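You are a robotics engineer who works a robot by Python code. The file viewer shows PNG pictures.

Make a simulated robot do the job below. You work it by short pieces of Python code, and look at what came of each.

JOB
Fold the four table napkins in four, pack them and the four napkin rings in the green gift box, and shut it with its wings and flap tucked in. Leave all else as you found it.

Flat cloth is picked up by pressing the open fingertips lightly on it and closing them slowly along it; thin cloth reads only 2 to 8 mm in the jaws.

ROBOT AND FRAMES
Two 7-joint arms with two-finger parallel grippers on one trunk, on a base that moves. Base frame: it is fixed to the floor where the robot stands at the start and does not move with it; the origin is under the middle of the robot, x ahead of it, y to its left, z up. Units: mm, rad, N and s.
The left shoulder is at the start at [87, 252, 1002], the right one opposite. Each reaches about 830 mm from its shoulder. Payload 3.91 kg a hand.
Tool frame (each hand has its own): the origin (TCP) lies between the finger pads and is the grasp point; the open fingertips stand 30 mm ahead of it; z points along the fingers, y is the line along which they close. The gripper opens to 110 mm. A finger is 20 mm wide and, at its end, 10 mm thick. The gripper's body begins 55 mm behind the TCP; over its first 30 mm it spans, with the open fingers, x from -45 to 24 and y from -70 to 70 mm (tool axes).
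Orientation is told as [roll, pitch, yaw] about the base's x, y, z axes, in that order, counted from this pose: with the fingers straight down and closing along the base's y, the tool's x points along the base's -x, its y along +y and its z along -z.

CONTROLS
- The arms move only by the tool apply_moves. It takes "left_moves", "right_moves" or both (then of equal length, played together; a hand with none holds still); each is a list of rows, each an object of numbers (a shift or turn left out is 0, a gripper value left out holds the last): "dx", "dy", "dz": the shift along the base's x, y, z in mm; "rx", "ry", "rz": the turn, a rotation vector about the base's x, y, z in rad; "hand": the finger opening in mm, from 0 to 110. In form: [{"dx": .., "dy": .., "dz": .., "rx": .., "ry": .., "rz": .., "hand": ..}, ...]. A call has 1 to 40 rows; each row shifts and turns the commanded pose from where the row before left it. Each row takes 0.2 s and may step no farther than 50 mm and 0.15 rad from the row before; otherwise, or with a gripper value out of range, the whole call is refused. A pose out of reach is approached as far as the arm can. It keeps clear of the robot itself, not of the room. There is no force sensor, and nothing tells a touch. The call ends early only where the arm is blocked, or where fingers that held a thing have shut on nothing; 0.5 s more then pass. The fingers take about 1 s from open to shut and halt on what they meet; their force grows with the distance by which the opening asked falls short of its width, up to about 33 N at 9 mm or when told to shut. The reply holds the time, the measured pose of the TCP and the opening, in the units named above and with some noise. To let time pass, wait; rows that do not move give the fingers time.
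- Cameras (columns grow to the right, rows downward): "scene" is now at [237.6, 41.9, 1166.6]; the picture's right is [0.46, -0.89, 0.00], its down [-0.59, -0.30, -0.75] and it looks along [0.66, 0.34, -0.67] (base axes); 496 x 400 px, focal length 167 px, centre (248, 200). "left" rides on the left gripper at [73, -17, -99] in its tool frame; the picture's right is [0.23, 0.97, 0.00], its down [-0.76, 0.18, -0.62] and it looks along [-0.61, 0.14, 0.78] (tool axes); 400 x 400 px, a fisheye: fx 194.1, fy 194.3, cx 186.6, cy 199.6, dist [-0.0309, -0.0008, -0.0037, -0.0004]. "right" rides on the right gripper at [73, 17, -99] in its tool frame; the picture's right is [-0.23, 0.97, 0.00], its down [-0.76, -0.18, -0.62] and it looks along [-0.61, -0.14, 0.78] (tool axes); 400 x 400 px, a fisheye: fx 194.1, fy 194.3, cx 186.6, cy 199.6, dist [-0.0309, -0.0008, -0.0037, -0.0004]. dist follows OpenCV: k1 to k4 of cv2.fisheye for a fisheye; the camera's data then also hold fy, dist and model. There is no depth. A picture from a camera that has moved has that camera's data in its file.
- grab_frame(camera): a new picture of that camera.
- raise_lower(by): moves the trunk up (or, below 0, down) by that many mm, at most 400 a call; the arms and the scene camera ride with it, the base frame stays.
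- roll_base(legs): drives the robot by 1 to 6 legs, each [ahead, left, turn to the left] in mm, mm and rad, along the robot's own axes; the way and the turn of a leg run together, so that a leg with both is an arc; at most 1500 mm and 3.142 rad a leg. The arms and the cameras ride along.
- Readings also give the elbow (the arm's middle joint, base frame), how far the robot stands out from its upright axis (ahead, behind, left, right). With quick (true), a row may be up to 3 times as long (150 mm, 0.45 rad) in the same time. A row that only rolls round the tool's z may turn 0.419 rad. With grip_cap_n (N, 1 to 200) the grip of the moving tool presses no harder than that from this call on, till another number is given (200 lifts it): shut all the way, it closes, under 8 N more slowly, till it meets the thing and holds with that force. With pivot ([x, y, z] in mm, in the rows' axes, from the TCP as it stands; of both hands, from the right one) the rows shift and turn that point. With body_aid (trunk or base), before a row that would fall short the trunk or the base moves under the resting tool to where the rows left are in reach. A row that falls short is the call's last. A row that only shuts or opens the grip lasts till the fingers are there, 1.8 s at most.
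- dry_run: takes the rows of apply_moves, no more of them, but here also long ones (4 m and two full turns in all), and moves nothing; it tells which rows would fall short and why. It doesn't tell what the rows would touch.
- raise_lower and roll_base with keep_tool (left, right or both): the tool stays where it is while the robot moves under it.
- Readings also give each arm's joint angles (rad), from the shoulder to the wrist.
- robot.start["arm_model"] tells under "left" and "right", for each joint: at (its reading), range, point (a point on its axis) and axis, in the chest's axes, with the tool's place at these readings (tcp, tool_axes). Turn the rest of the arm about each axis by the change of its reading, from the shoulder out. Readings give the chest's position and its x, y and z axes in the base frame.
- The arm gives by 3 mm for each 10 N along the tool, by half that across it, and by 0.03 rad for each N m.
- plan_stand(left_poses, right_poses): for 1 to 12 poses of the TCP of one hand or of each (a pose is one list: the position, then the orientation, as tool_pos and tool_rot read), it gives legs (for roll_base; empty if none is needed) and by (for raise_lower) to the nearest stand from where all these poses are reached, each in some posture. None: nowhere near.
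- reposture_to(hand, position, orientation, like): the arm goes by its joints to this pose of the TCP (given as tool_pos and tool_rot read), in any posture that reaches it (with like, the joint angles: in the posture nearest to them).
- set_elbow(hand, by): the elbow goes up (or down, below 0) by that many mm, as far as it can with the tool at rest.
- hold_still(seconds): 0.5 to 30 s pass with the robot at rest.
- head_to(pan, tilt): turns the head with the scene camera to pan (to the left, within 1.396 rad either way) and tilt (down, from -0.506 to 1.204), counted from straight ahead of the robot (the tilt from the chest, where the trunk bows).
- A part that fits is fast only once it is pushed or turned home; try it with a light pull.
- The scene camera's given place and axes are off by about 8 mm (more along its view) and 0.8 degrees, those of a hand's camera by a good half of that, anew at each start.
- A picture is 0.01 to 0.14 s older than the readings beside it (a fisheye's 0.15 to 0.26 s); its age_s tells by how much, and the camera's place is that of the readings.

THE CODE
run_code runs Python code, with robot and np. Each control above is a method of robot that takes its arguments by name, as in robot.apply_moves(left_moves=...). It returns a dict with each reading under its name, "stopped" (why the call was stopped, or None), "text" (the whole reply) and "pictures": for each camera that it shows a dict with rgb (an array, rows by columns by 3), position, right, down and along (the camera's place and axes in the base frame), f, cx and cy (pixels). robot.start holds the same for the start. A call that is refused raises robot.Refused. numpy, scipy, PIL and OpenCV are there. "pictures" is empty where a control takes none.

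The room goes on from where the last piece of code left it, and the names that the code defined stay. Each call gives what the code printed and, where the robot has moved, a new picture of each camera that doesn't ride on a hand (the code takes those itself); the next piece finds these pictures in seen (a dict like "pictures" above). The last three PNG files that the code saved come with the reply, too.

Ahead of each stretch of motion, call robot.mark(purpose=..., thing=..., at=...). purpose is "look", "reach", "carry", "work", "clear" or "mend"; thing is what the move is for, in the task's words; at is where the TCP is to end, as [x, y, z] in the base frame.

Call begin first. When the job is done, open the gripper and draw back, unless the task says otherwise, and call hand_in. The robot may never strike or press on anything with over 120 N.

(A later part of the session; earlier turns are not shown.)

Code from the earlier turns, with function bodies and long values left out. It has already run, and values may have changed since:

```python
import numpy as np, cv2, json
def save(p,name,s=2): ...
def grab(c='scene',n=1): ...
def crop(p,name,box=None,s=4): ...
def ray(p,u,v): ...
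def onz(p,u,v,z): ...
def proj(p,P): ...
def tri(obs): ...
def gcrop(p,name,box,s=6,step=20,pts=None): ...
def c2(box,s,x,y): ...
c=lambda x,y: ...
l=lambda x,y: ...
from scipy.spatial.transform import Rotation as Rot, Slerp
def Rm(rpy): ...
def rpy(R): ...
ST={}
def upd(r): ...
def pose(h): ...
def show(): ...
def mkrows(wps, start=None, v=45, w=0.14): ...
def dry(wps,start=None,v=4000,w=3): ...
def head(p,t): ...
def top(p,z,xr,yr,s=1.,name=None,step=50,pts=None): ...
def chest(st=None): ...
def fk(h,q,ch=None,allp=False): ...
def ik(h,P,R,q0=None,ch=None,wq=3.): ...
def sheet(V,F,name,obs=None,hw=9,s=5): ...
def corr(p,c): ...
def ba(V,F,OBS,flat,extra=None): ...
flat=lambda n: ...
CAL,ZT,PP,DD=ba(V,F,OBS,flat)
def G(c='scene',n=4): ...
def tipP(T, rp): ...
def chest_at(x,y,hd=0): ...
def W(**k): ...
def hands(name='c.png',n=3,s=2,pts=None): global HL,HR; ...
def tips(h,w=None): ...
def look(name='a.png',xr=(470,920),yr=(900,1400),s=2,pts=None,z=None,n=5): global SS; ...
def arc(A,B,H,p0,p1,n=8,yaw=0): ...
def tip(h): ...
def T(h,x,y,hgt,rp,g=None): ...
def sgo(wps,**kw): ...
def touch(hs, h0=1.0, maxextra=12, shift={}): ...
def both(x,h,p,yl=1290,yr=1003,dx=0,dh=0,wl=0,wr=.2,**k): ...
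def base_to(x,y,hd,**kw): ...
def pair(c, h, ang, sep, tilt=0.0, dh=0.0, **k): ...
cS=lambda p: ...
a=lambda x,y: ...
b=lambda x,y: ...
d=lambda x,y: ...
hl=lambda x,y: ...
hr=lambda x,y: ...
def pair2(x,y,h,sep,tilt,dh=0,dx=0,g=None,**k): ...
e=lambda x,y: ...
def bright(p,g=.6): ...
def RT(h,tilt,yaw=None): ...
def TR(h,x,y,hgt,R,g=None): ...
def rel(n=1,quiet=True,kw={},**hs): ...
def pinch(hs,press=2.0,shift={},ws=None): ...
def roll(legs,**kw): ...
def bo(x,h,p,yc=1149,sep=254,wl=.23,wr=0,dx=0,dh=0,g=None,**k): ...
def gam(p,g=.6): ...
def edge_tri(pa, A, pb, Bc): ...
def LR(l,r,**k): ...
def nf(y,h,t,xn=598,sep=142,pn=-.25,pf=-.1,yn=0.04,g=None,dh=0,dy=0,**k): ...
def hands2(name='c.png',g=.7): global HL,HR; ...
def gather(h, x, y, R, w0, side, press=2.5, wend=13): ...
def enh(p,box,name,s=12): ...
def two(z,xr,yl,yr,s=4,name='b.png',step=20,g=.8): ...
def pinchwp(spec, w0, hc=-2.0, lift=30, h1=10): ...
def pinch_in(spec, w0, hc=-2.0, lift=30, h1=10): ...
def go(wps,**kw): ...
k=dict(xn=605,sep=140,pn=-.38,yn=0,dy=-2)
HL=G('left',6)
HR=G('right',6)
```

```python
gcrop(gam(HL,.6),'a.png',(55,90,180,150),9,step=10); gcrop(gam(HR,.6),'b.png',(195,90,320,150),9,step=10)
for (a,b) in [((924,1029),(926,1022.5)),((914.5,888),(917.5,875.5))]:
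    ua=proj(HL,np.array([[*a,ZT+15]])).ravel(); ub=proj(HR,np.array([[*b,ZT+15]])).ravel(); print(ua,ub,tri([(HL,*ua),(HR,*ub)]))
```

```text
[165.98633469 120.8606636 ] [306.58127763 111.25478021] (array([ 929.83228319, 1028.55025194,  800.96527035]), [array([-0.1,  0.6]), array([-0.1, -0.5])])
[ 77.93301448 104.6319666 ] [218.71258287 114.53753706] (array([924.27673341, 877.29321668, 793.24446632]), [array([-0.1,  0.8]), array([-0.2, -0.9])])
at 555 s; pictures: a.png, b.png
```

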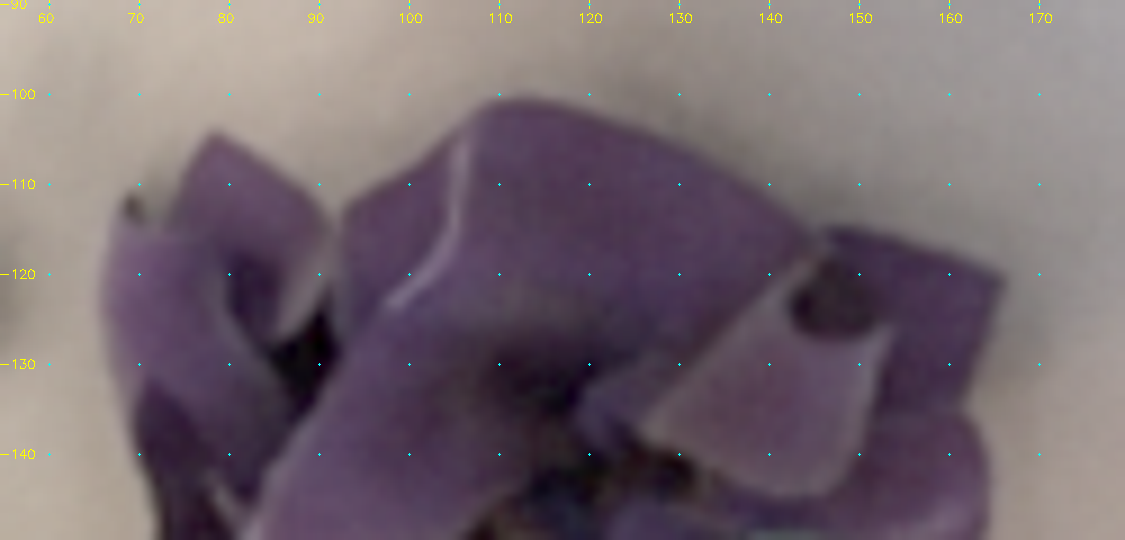

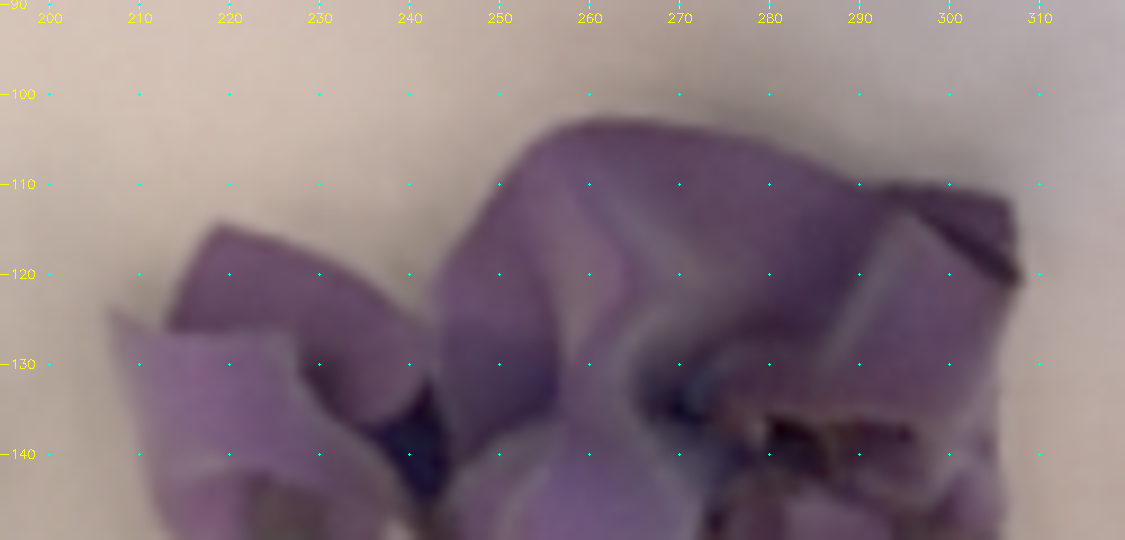

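```python
def lean(h,a,p=-.2,yaw=0): return Rot.from_rotvec([-a if h=='left' else a,0,0]).as_matrix()@Rm([0,p,yaw])
def LRR(l,r,g=None,**k):
    o={}
    if l is not None: o['left']=TR('left',*l,g)
    if r is not None: o['right']=TR('right',*r,g)
    return W(**o,**k)
Ll,Lr=lean('left',.3),lean('right',.3)
robot.mark(purpose='work',thing='purple napkin, spread the near hem',at=[775,1100,ZT+33])
wp=[LRR((938,1022,60,Ll),(936,878,60,Lr),0,n=5),LRR((944,1012,18,Ll),(942,889,18,Lr),v=25),LRR((945,1011,1.5,Ll),(943,890,1.5,Lr),n=3),LRR((945,1011,1.5,Ll),(943,890,1.5,Lr)),
    LRR((880,1050,1.5,Ll),(878,850,1.5,Lr),v=20),LRR((785,1094,1.5,Ll),(785,806,1.5,Lr),v=22),
    LRR((782,1094,40,lean('left',0,-.1)),(782,806,40,lean('right',0,-.1)),48,n=3)]
sgo(wp)
robot.hold_still(seconds=0.5); hands2(); look('a.png',(700,1150),(720,1200)); two(ZT+2,(730,870),(1000,1140),(760,900),5,g=.6)
```

```text
left [779.3, 1093.4, 865.2] [0.002, -0.099, 0.001] w 47.9 q [1.681, 0.661, -1.552, 1.82, 1.213, -1.436, 1.176] elb [613.1, 1362.0, 1092.1]
right [780.0, 805.4, 873.2] [0.002, -0.098, 0.0] w 48.3 q [1.929, 0.534, -1.847, 1.789, 1.368, -1.26, 1.307] elb [649.2, 532.0, 1151.1]
base [293.4, 925.0, 0.004] chest [327.6, 926.9, 1180.3] trunk [-433.0, 81.0] stop None t 560.5
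at 561 s; pictures: scene, c.png, a.png, b.png
```

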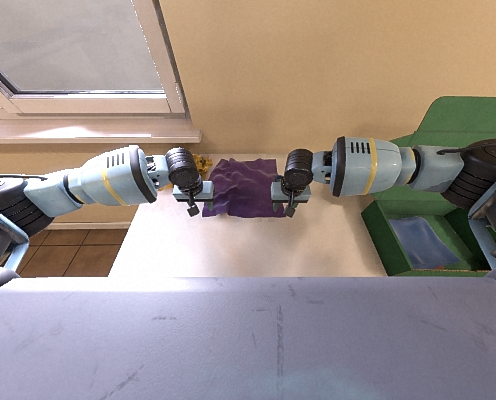

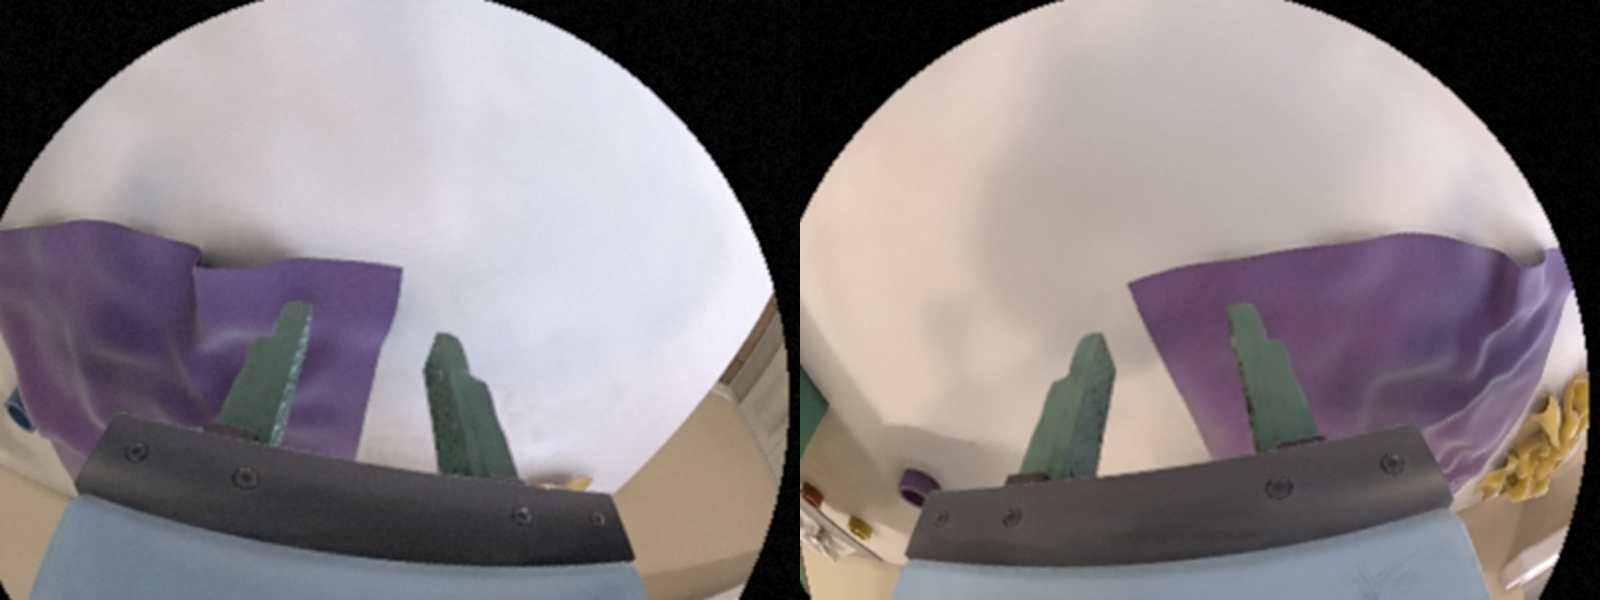

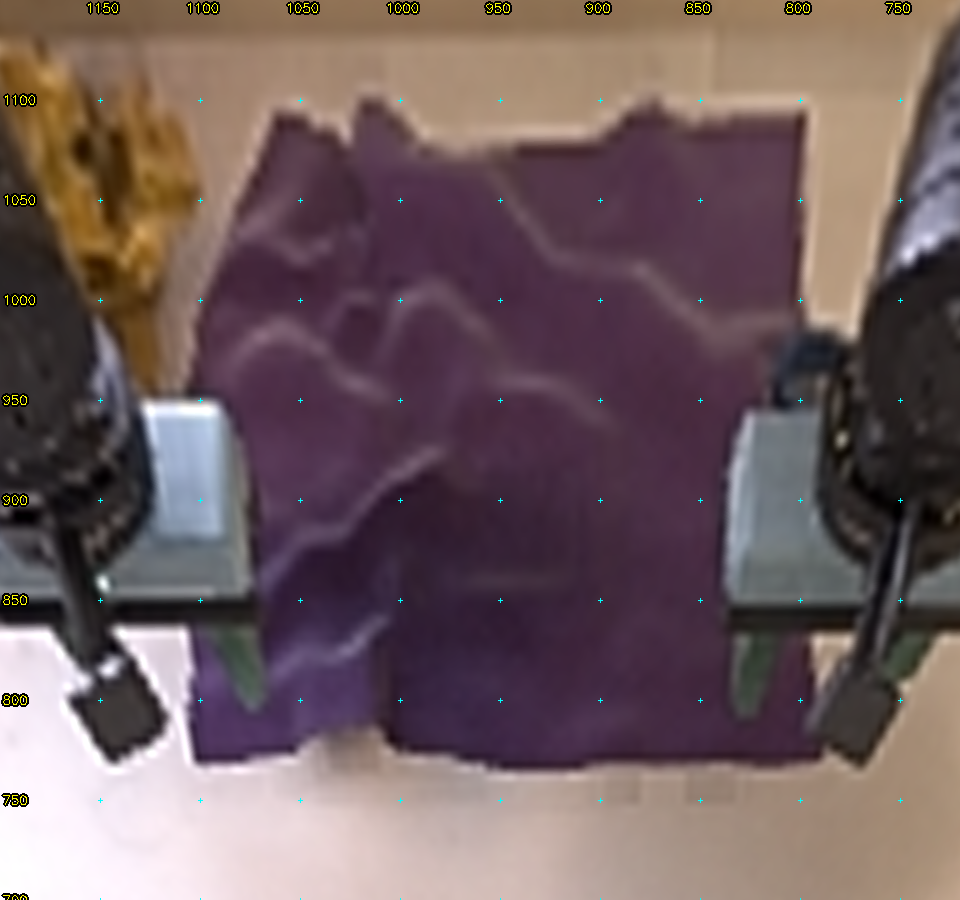

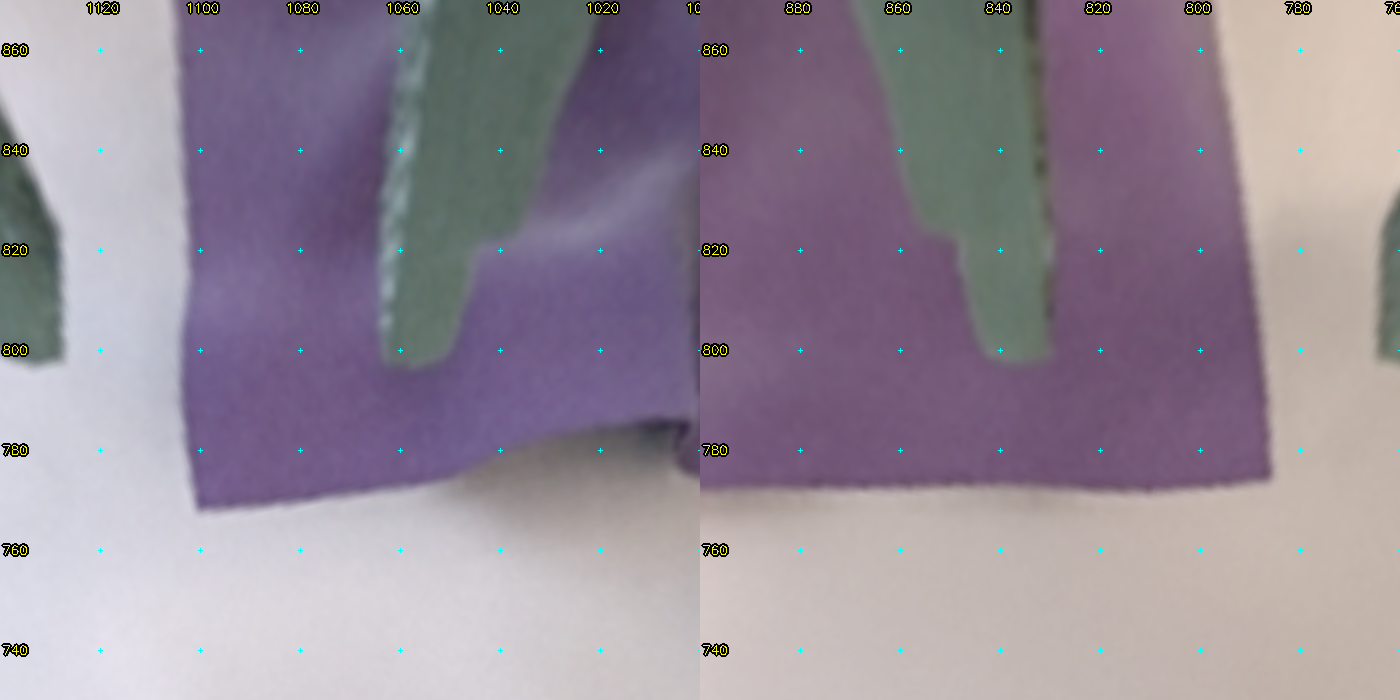

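```python
robot.mark(purpose='reach',thing='near corners of the purple napkin',at=[781,1047,ZT+32])
Rp=Rm([0,-.05,0])
sgo(pinch_in({'left':(782,1047,Rp,(0,1),0.5),'right':(786,840,Rp,(0,-1),0.5)},48,-2.5))
robot.hold_still(seconds=0.5); hands2(); look('a.png',(700,1150),(720,1200));
```

```text
left [780.7, 1048.2, 854.7] [0.004, -0.047, -0.003] w 2.3 q [1.67, 0.524, -1.559, 1.714, 1.244, -1.459, 1.199] elb [634.0, 1321.0, 1082.9]
right [785.5, 838.6, 863.9] [0.004, -0.053, 0.004] w 2.3 q [1.899, 0.428, -1.833, 1.676, 1.419, -1.271, 1.288] elb [661.1, 564.9, 1141.9]
base [293.4, 925.1, 0.004] chest [327.6, 927.2, 1180.6] trunk [-433.0, 81.0] stop None t 565.3
at 566 s; pictures: scene, c.png, a.png
```

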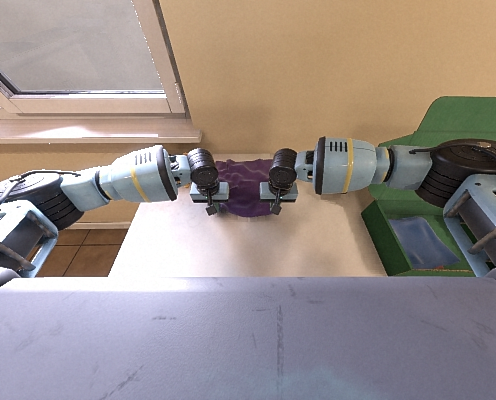

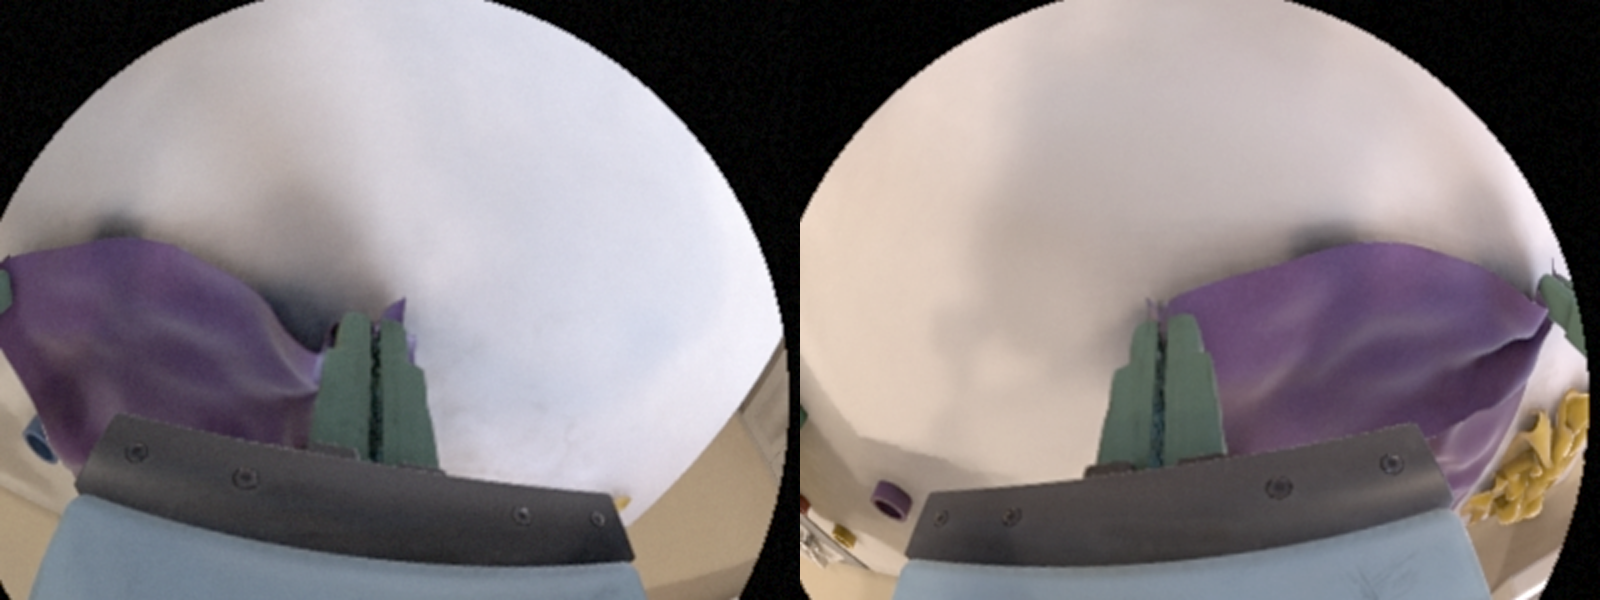

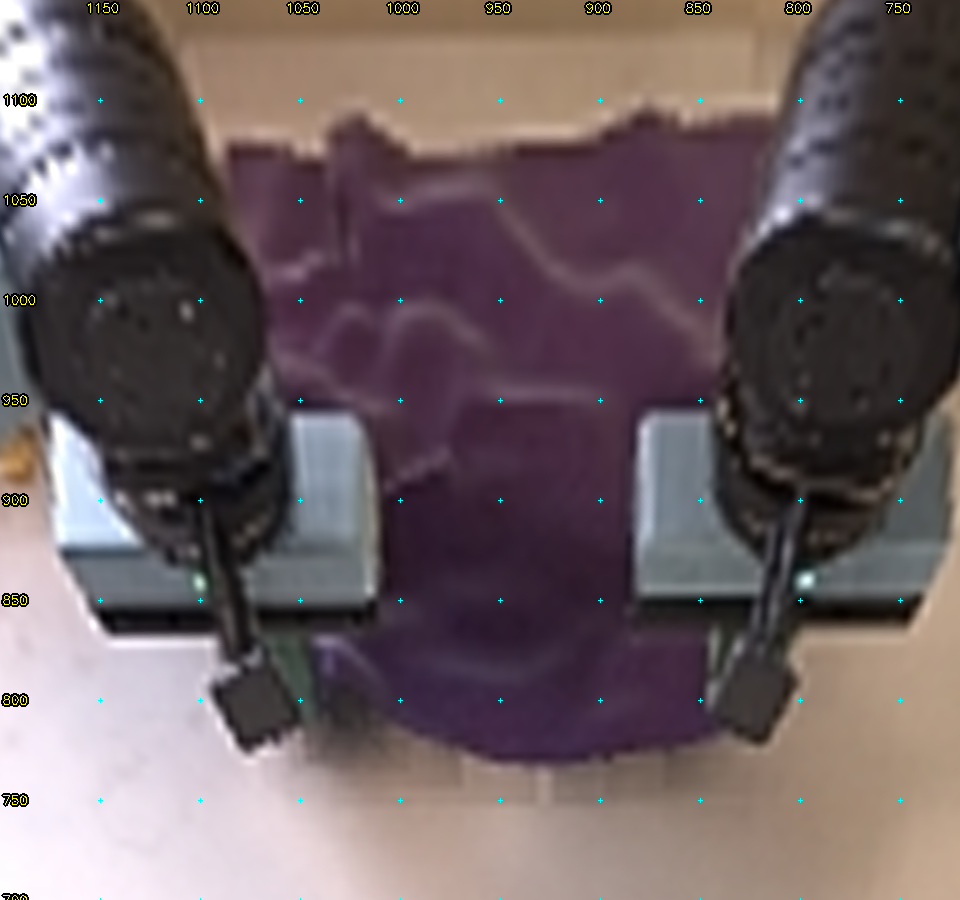

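```python
robot.mark(purpose='work',thing='purple napkin, first fold',at=[590,1065,ZT+375])
k=dict(wl=-.2,wr=.2)
sgo([bo(790,120,0,yc=972,sep=228,v=35,**k),bo(740,270,0,yc=975,sep=238,**k),bo(660,345,0.05,yc=960,sep=240,**k),bo(585,345,0.15,yc=950,sep=240,v=30,**k)])
robot.hold_still(seconds=0.5); hands2(); p=G('scene',4); gcrop(gam(p),'s0.png',(120,120,360,290),4)
```

```text
left [588.8, 1069.9, 1169.4] [-0.037, 0.143, -0.204] w 2.3 q [2.402, 0.696, -1.377, 2.194, 2.265, -1.731, 1.396] elb [591.9, 1370.9, 1290.1]
right [589.5, 830.1, 1178.2] [0.031, 0.143, 0.204] w 2.3 q [2.429, 0.555, -1.386, 2.119, 2.274, -1.696, 1.464] elb [615.0, 526.1, 1306.9]
base [293.4, 925.1, 0.004] chest [328.3, 927.3, 1179.4] trunk [-433.0, 81.0] stop None t 568.9
at 572 s; pictures: scene, c.png, s0.png
```

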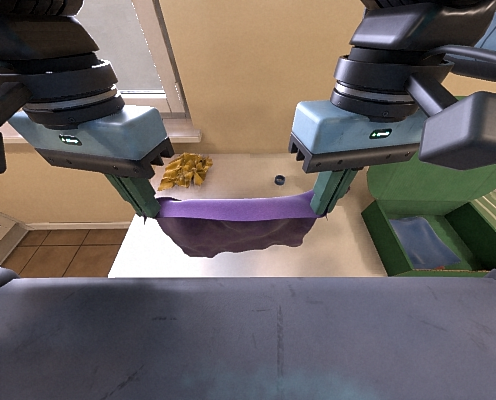

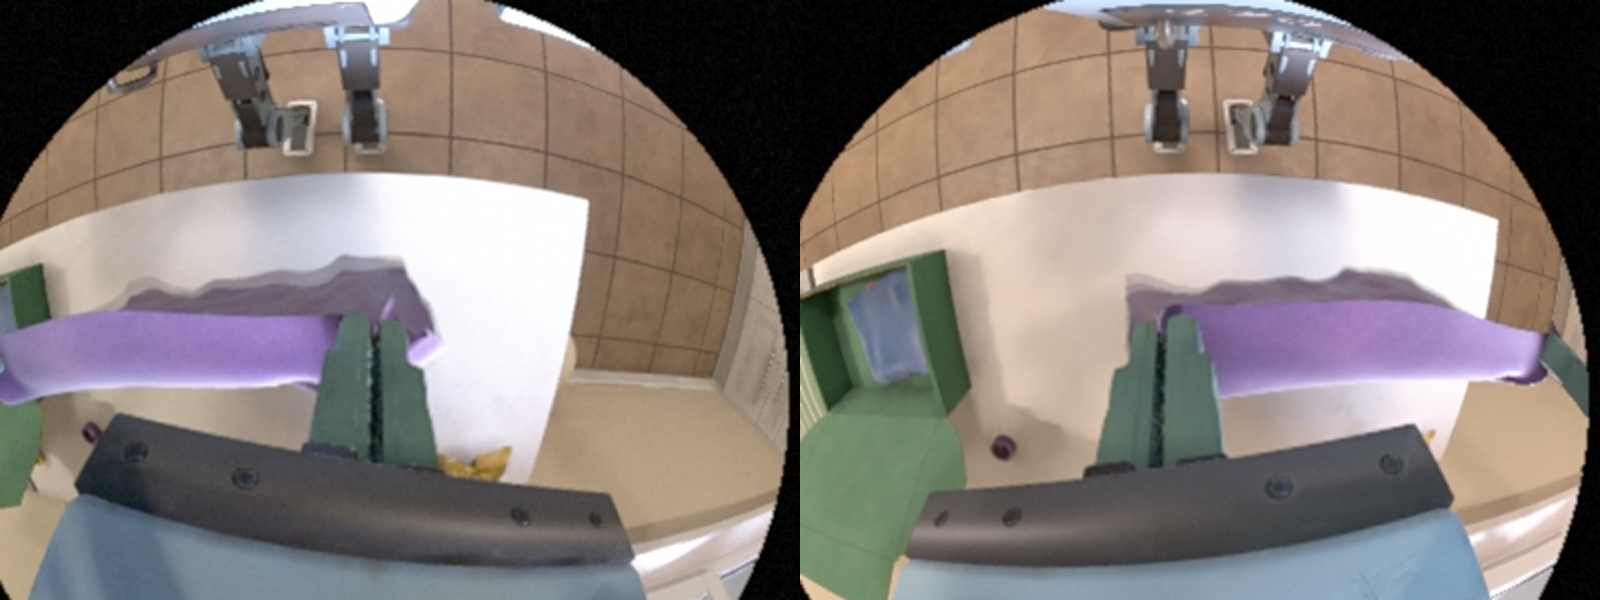

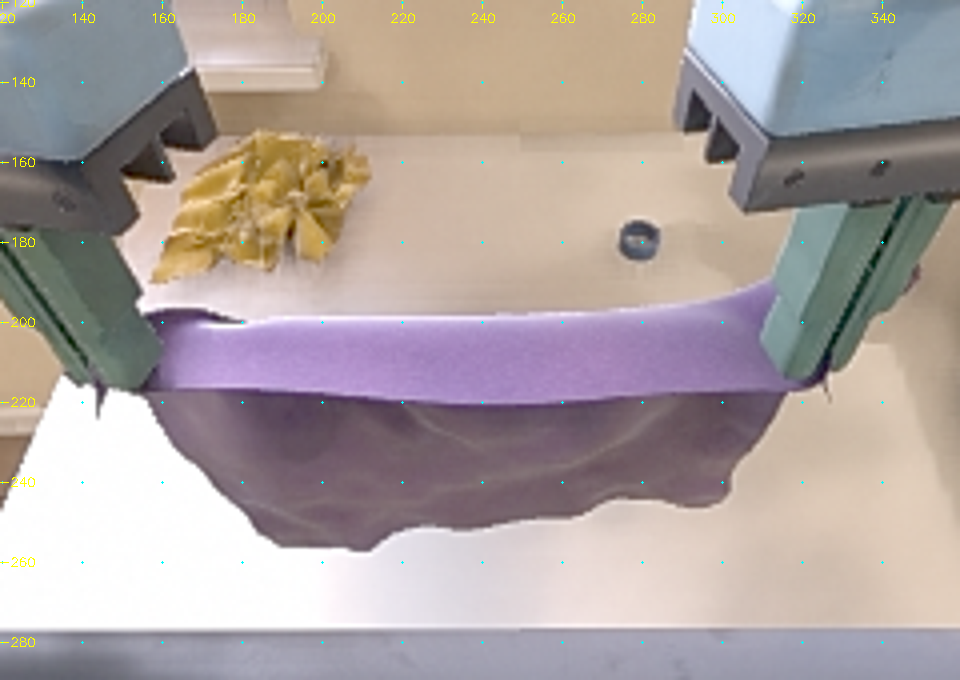

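```python
k=dict(wl=-.22,wr=.22,yc=950,sep=240)
sgo([bo(630,300,0.1,**k),bo(735,228,0,**k),bo(845,165,-.1,v=35,**k)])
robot.hold_still(seconds=0.5); look('a.png',(580,1020),(710,1190)); hands2()
```

```text
left [842.1, 1070.0, 989.7] [0.016, -0.099, -0.221] w 2.3 q [2.047, 0.531, -1.658, 1.597, 1.548, -1.466, 0.843] elb [646.1, 1323.0, 1193.0]
right [842.3, 831.0, 998.8] [-0.019, -0.096, 0.224] w 2.3 q [2.089, 0.422, -1.689, 1.543, 1.592, -1.457, 0.902] elb [662.0, 567.8, 1205.9]
base [293.5, 925.1, 0.004] chest [328.1, 927.1, 1180.6] trunk [-433.0, 81.0] stop None t 573.9
at 575 s; pictures: scene, a.png, c.png
```

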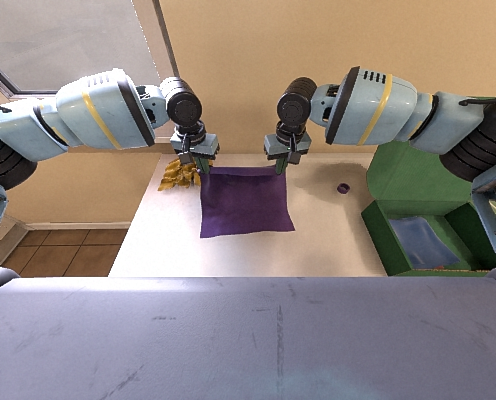

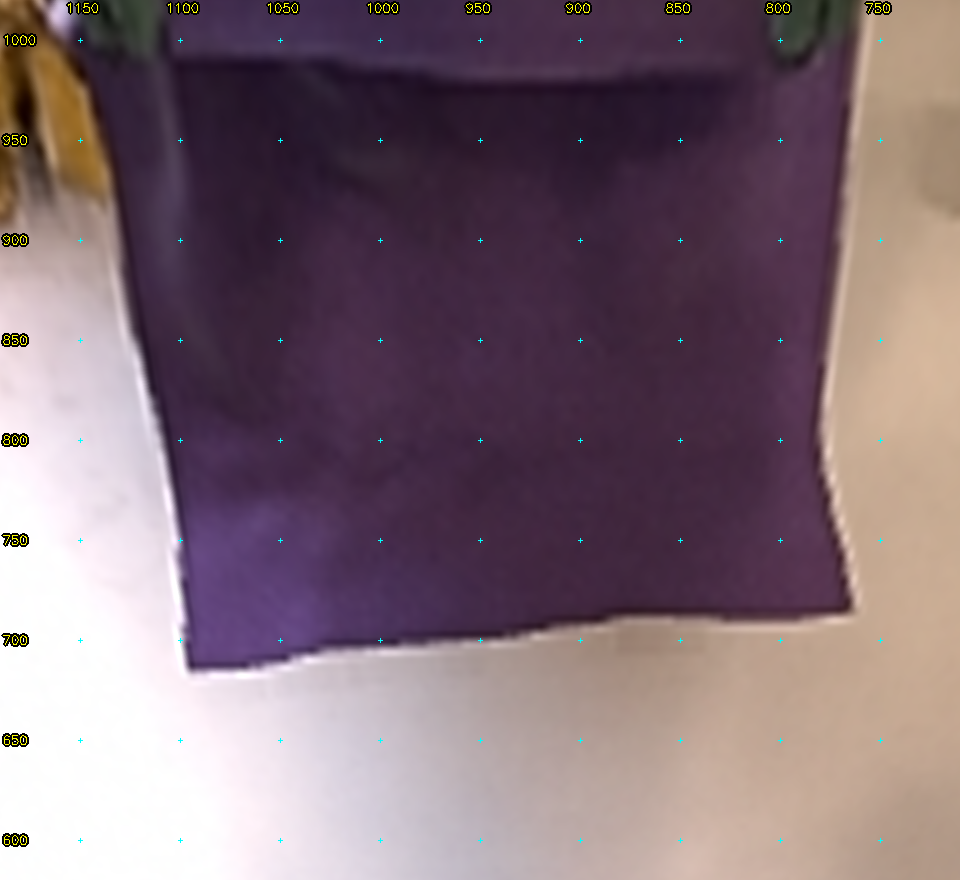

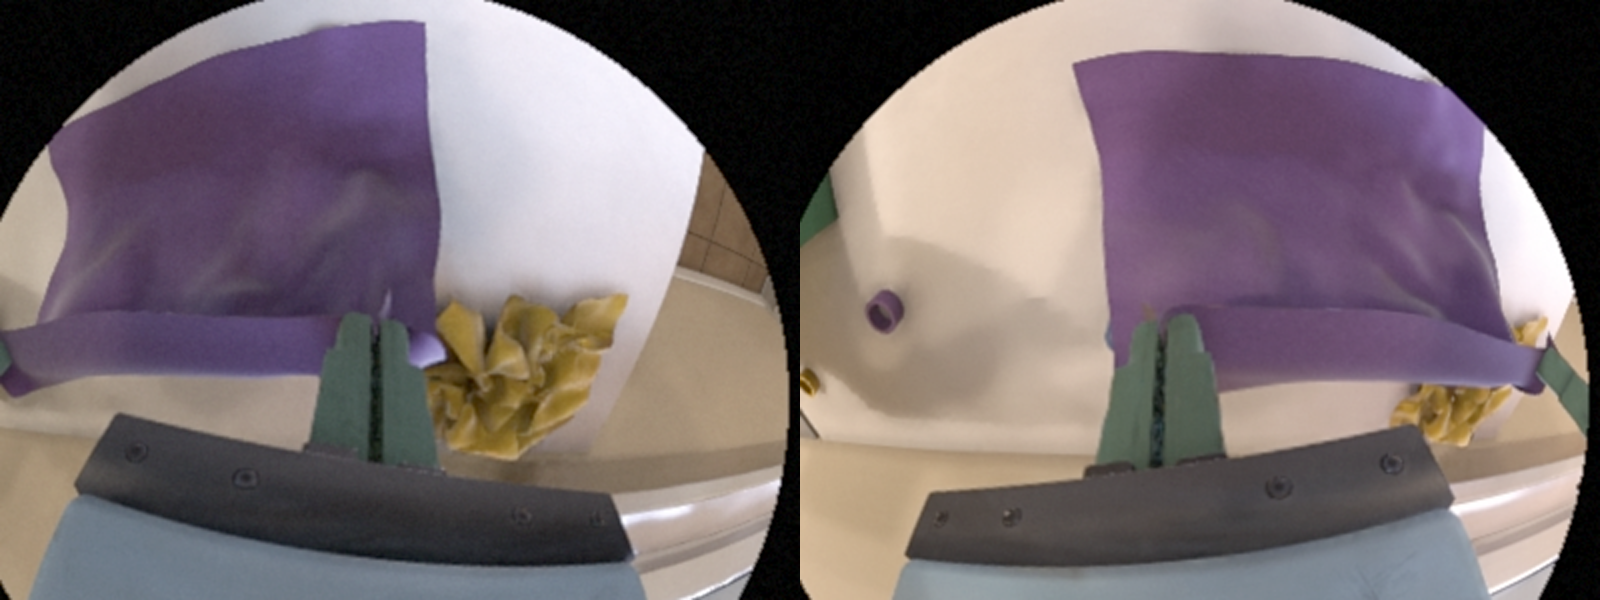

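```python
def fold_wp(c,ang,s,h,p=0,sep=240,wy=.22,g=None,ds=0,**k):
    # c: middle of the lower hem; s: distance behind it; ang: turn of the napkin
    u=np.array([np.cos(ang),np.sin(ang)]); v=np.array([-u[1],u[0]]); o={}
    for hn,sg in(('left',1),('right',-1)):
        q=np.array(c)+u*(s+sg*ds)+v*sg*sep/2; R=Rm([0,0,ang])@Rot.from_rotvec([0,p,0]).as_matrix()@Rm([0,0,-sg*wy])
        o[hn]=TR(hn,q[0],q[1],h,R,g)
    return W(**o,**k)
c,an=(700,929),0.09
sgo([fold_wp(c,an,152,140,-.1,v=25),fold_wp(c,an,124,112,0,v=30),fold_wp(c,an,82,70,0,v=30),fold_wp(c,an,45,34,.05,v=25),fold_wp(c,an,29,16,.05,v=20)])
robot.hold_still(seconds=0.5); look('a.png',(580,1020),(710,1190)); HL=G('left',3); HR=G('right',3); two(ZT+3,(660,820),(920,1120),(740,940),3.5,g=.6)
```

```text
NOT MOVED: left hand would fall short: row 2, 3, 4, 5, 6, 7, 8, 9, 10, 11, 12, 13 (row 2: joint 6 at its end (1 is at the shoulder); short by 20.0 mm and 0.733 rad; the last pose is in reach with the trunk moved by -150.0 mm; with body_aid the robot looks for a place from which the rows are in reach)
right hand would fall short: row 2, 3, 4, 5, 6, 7, 8, 9, 10, 11, 12, 13 (row 2: joint 6 at its end (1 is at the shoulder); short by 23.0 mm and 0.803 rad; the last pose is in reach with the trunk moved by -150.0 mm; with body_aid the robot looks for a place from which the rows are in reach)
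at 575 s; pictures: scene, a.png, b.png
```

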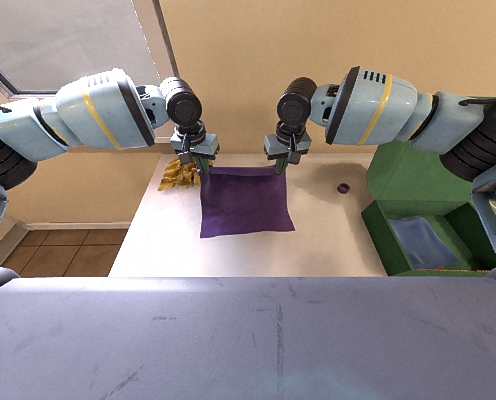

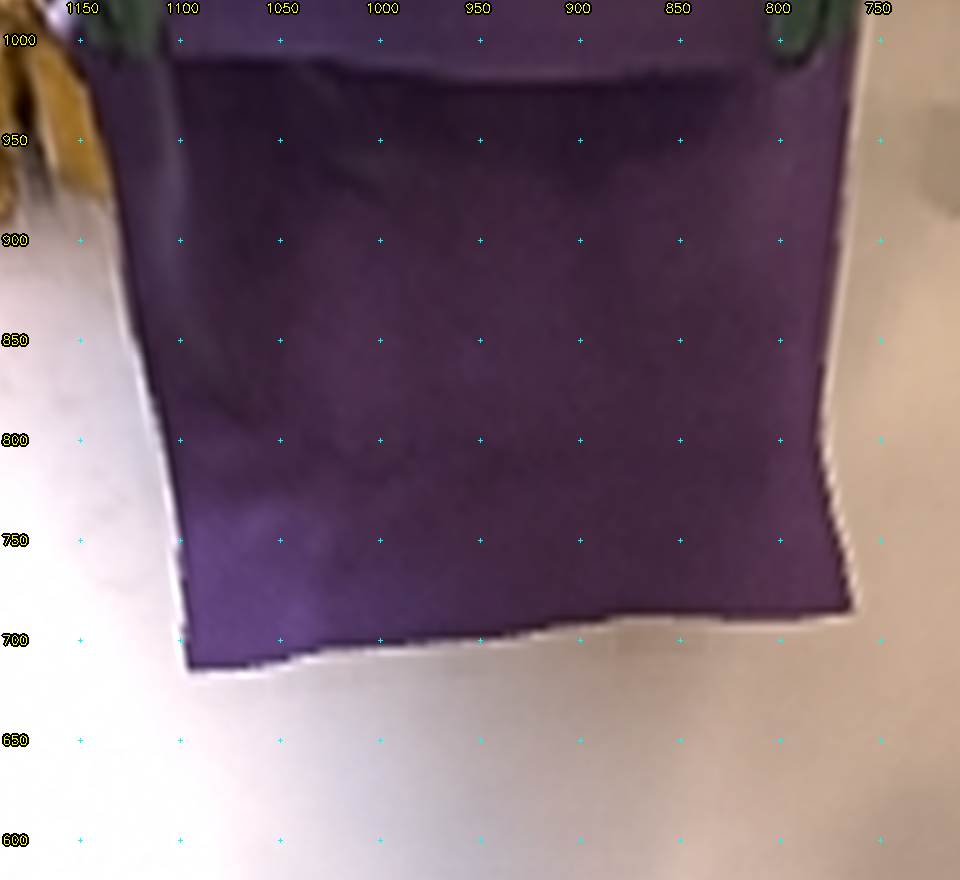

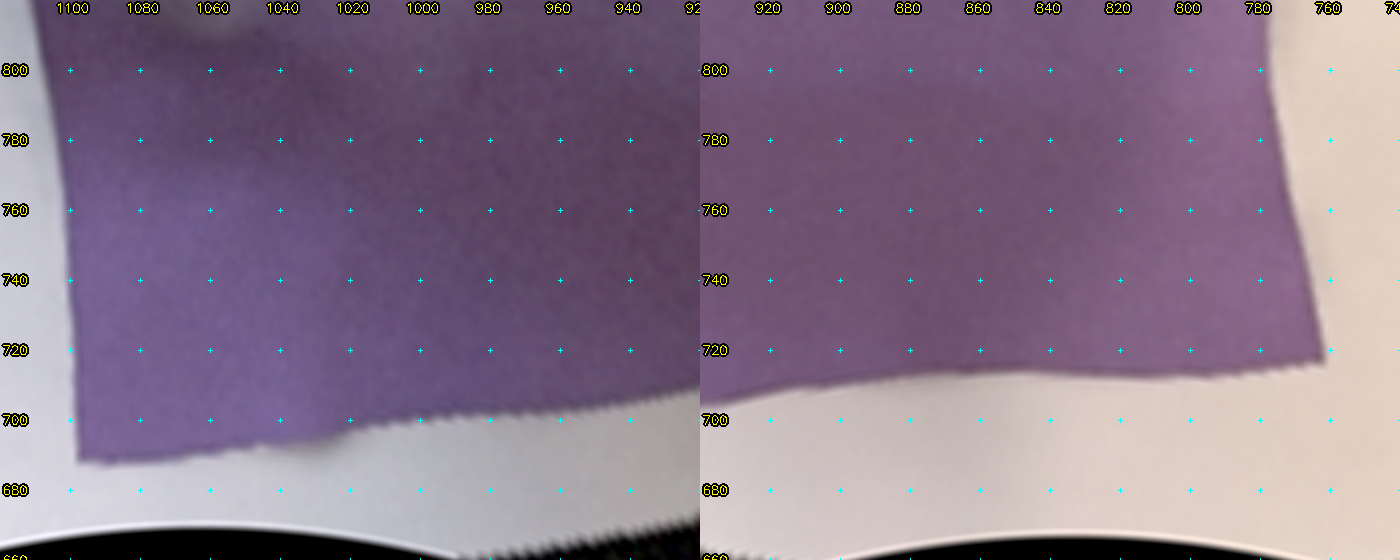

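```python
def Rz(a): return Rot.from_rotvec([0,0,a]).as_matrix()
def Ry(a): return Rot.from_rotvec([0,a,0]).as_matrix()
def Rx(a): return Rot.from_rotvec([a,0,0]).as_matrix()
def fold_wp(c,ang,s,h,p=0,sep=240,wy=.22,g=None,ds=0,**k):
    u=np.array([np.cos(ang),np.sin(ang)]); v=np.array([-u[1],u[0]]); o={}
    for hn,sg in(('left',1),('right',-1)):
        q=np.array(c)+u*(s+sg*ds)+v*sg*sep/2; R=Rz(ang)@Ry(p)@Rm([0,0,-sg*wy])
        o[hn]=TR(hn,q[0],q[1],h,R,g)
    return W(**o,**k)
c,an=(704,930),0.085
sgo([fold_wp(c,an,148,140,-.1,v=25),fold_wp(c,an,122,112,0,v=30),fold_wp(c,an,82,70,0,v=30),fold_wp(c,an,45,34,.05,v=25),fold_wp(c,an,29,16,.05,v=20)])
robot.hold_still(seconds=0.5); look('a.png',(580,1020),(710,1190)); HL=G('left',3); HR=G('right',3); two(ZT+3,(660,820),(920,1120),(740,940),3.5,g=.6)
```

```text
left [724.3, 1051.2, 839.2] [-0.012, 0.049, -0.136] w 2.3 q [1.798, 0.56, -1.789, 1.854, 1.384, -1.323, 1.185] elb [636.0, 1333.1, 1112.8]
right [744.4, 813.0, 848.1] [0.016, 0.051, 0.304] w 2.3 q [1.848, 0.518, -1.815, 1.78, 1.447, -1.311, 0.988] elb [649.0, 537.0, 1126.2]
base [293.4, 925.1, 0.004] chest [328.3, 927.1, 1179.8] trunk [-433.0, 81.0] stop None t 577.8
at 578 s; pictures: scene, a.png, b.png
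```

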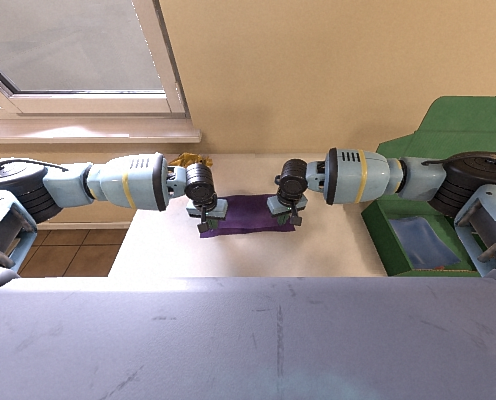

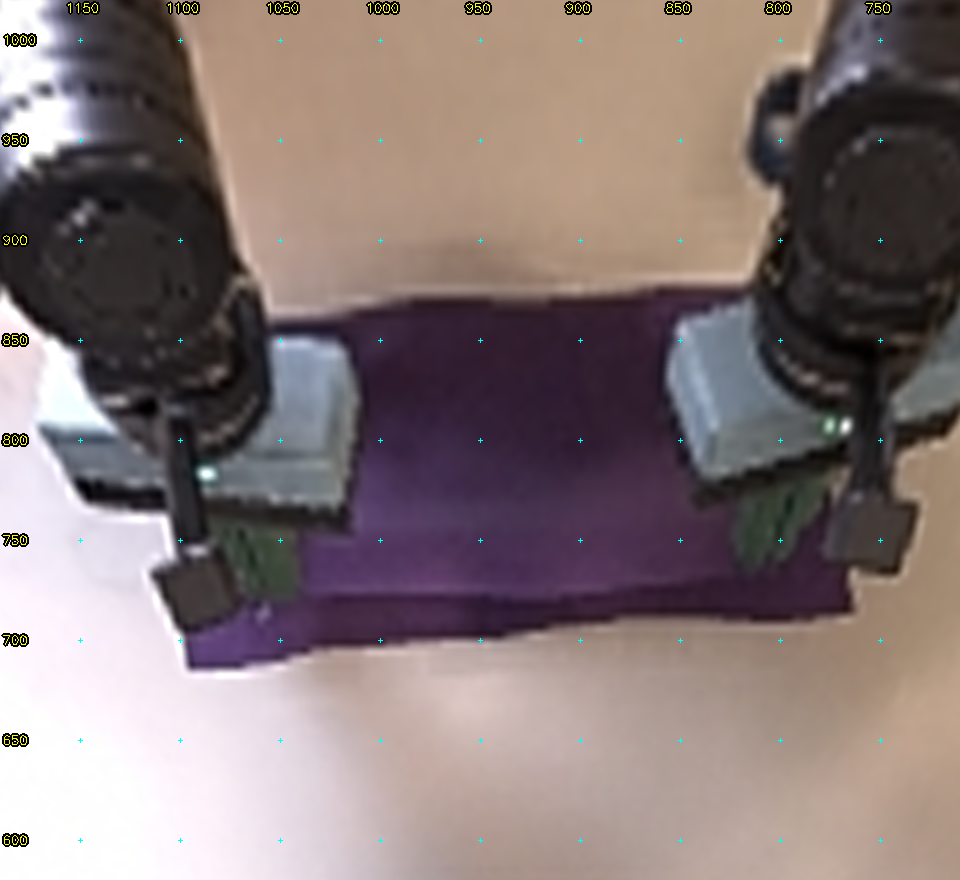

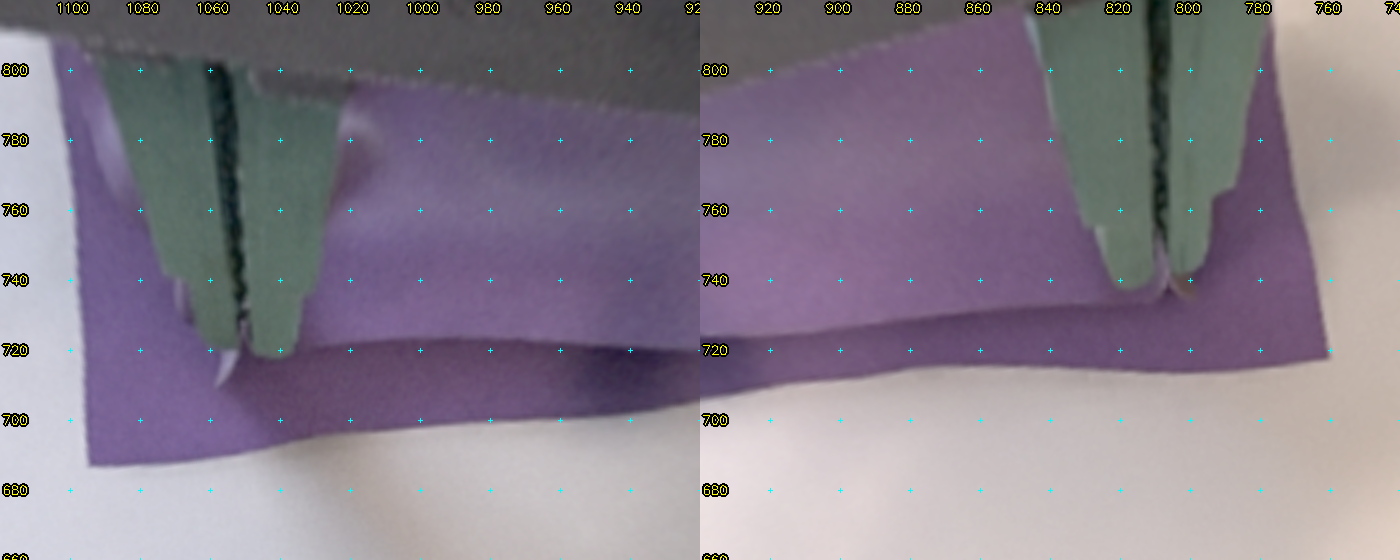

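```python
robot.mark(purpose='clear',thing='purple napkin',at=[715,1070,ZT+100])
k=dict(wy=.15,ds=-2.5)
sgo([fold_wp(c,an,27,15,.05,**k),fold_wp(c,an,23,15,.05,sep=288,g=50,n=4,ramp=True,**k),fold_wp(c,an,23,17,.05,sep=290,g=54,**k),fold_wp(c,an,22,65,0,sep=290,g=60,v=25,**k)],quiet=True)
robot.mark(purpose='reach',thing='midline of the purple napkin',at=[705,930,ZT+45])
sgo([LR((705,1010,80,[0,-.2,.05],66),(830,870,90,[0,-.1,.1],66)),LR((710,931,18,[0,-.3,.1],66),(851,943,38,[0,-.1,.085],66))])
robot.hold_still(seconds=0.5); HL=G('left',5); HR=G('right',3)
top(gam(HL,.7),ZT+2,(670,770),(850,1010),6,'b.png',step=10); top(gam(HR,.6),ZT+6,(720,920),(740,1130),2.8,'a.png',step=20); hands2(g=.6); print(tip('left'),tip('right'),HL['position'])
```

```text
left [700.9, 929.8, 840.7] [-0.002, -0.302, 0.098] w 66.5 q [1.768, 0.213, -1.838, 1.901, 0.981, -1.438, 1.892] elb [667.1, 1223.0, 1097.9]
right [848.6, 942.3, 871.2] [-0.002, -0.103, 0.082] w 65.7 q [1.857, 0.077, -1.756, 1.203, 1.436, -1.302, 1.086] elb [679.0, 681.1, 1129.1]
base [293.4, 925.1, 0.004] chest [327.6, 927.3, 1180.8] trunk [-433.0, 81.0] stop None t 582.1
[709.78594792 930.6133322  812.05775113] [851.67908319 942.49285    841.35905404] [603.48439219 902.63281057 916.75149716]
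at 583 s; pictures: scene, b.png, a.png, c.png
```

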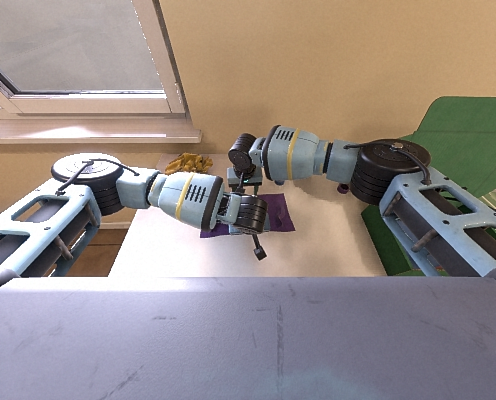

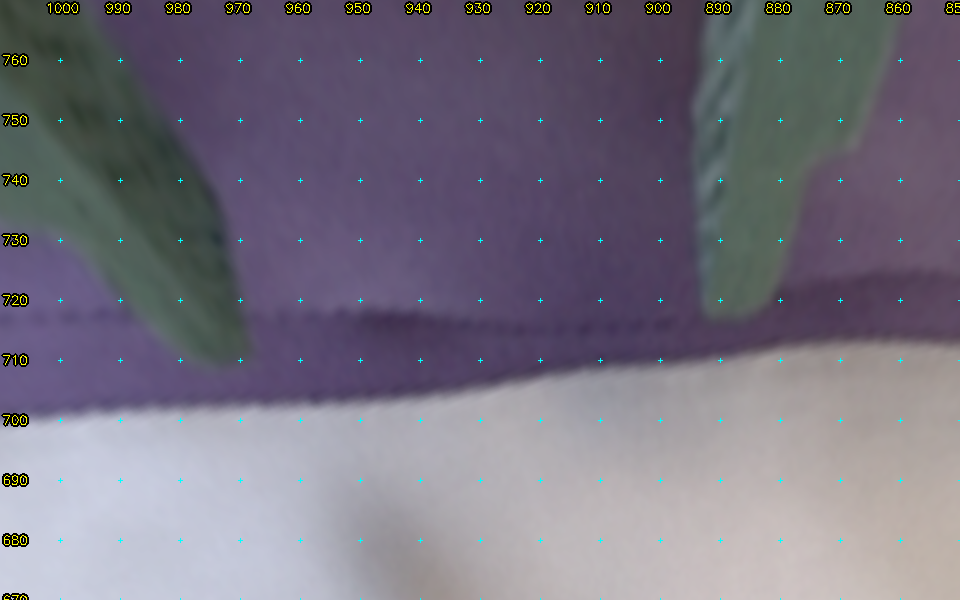

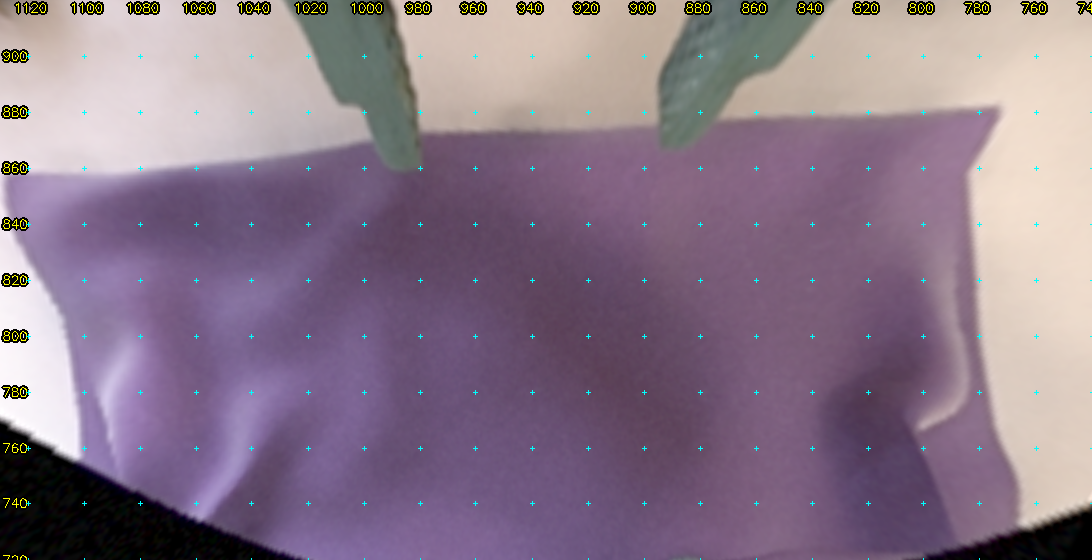

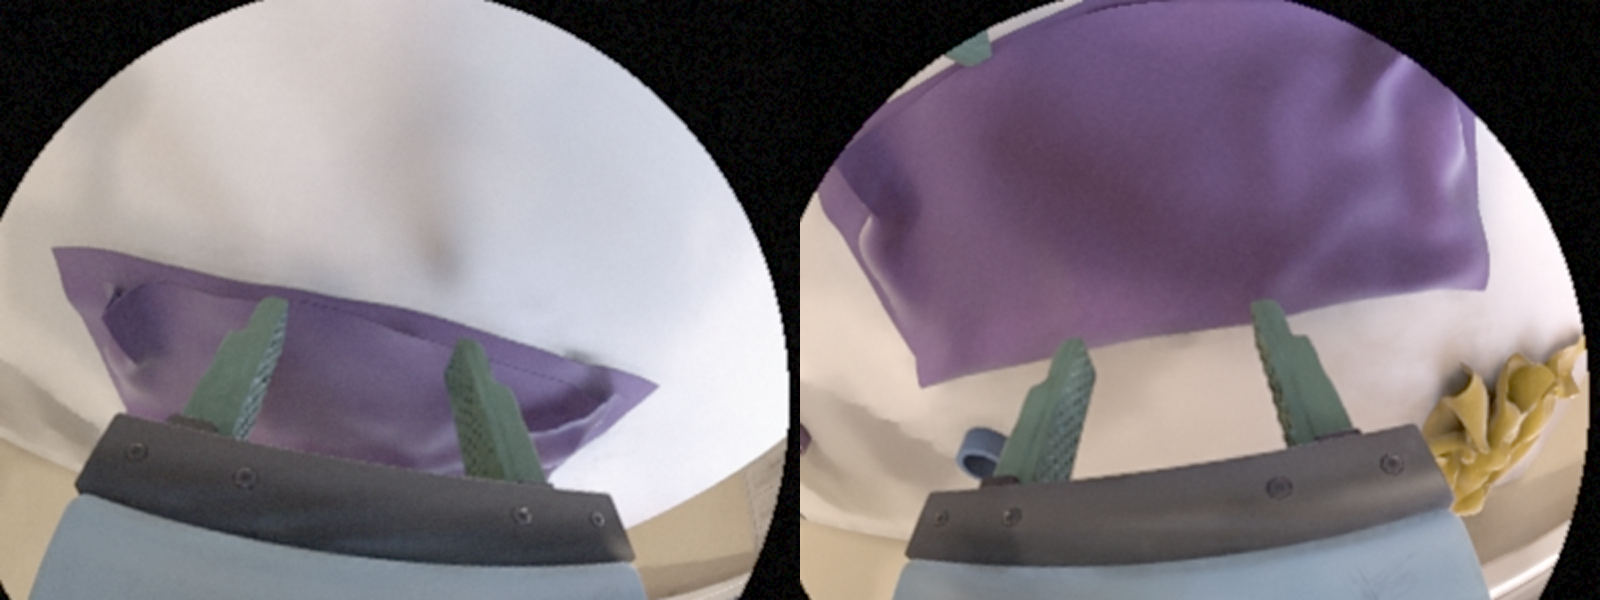

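```python
sgo(pinchwp({'left':(716.5,929.5,Rm([0,-.3,.1]),2.5),'right':(857,947,Rm([0,-.1,.085]),1.5)},68,-2.5,lift=25))
robot.hold_still(seconds=0.5); hands2(g=.6)
```

```text
left [708.3, 928.8, 850.6] [0.002, -0.302, 0.098] w 2.7 q [1.787, 0.211, -1.822, 1.888, 1.009, -1.44, 1.873] elb [669.1, 1222.1, 1105.0]
right [854.7, 946.0, 859.5] [0.002, -0.098, 0.084] w 2.7 q [1.833, 0.049, -1.759, 1.138, 1.438, -1.285, 1.051] elb [677.0, 690.1, 1121.9]
base [293.4, 925.1, 0.004] chest [327.8, 927.3, 1181.0] trunk [-433.0, 81.0] stop None t 593.3
at 594 s; pictures: scene, c.png
```

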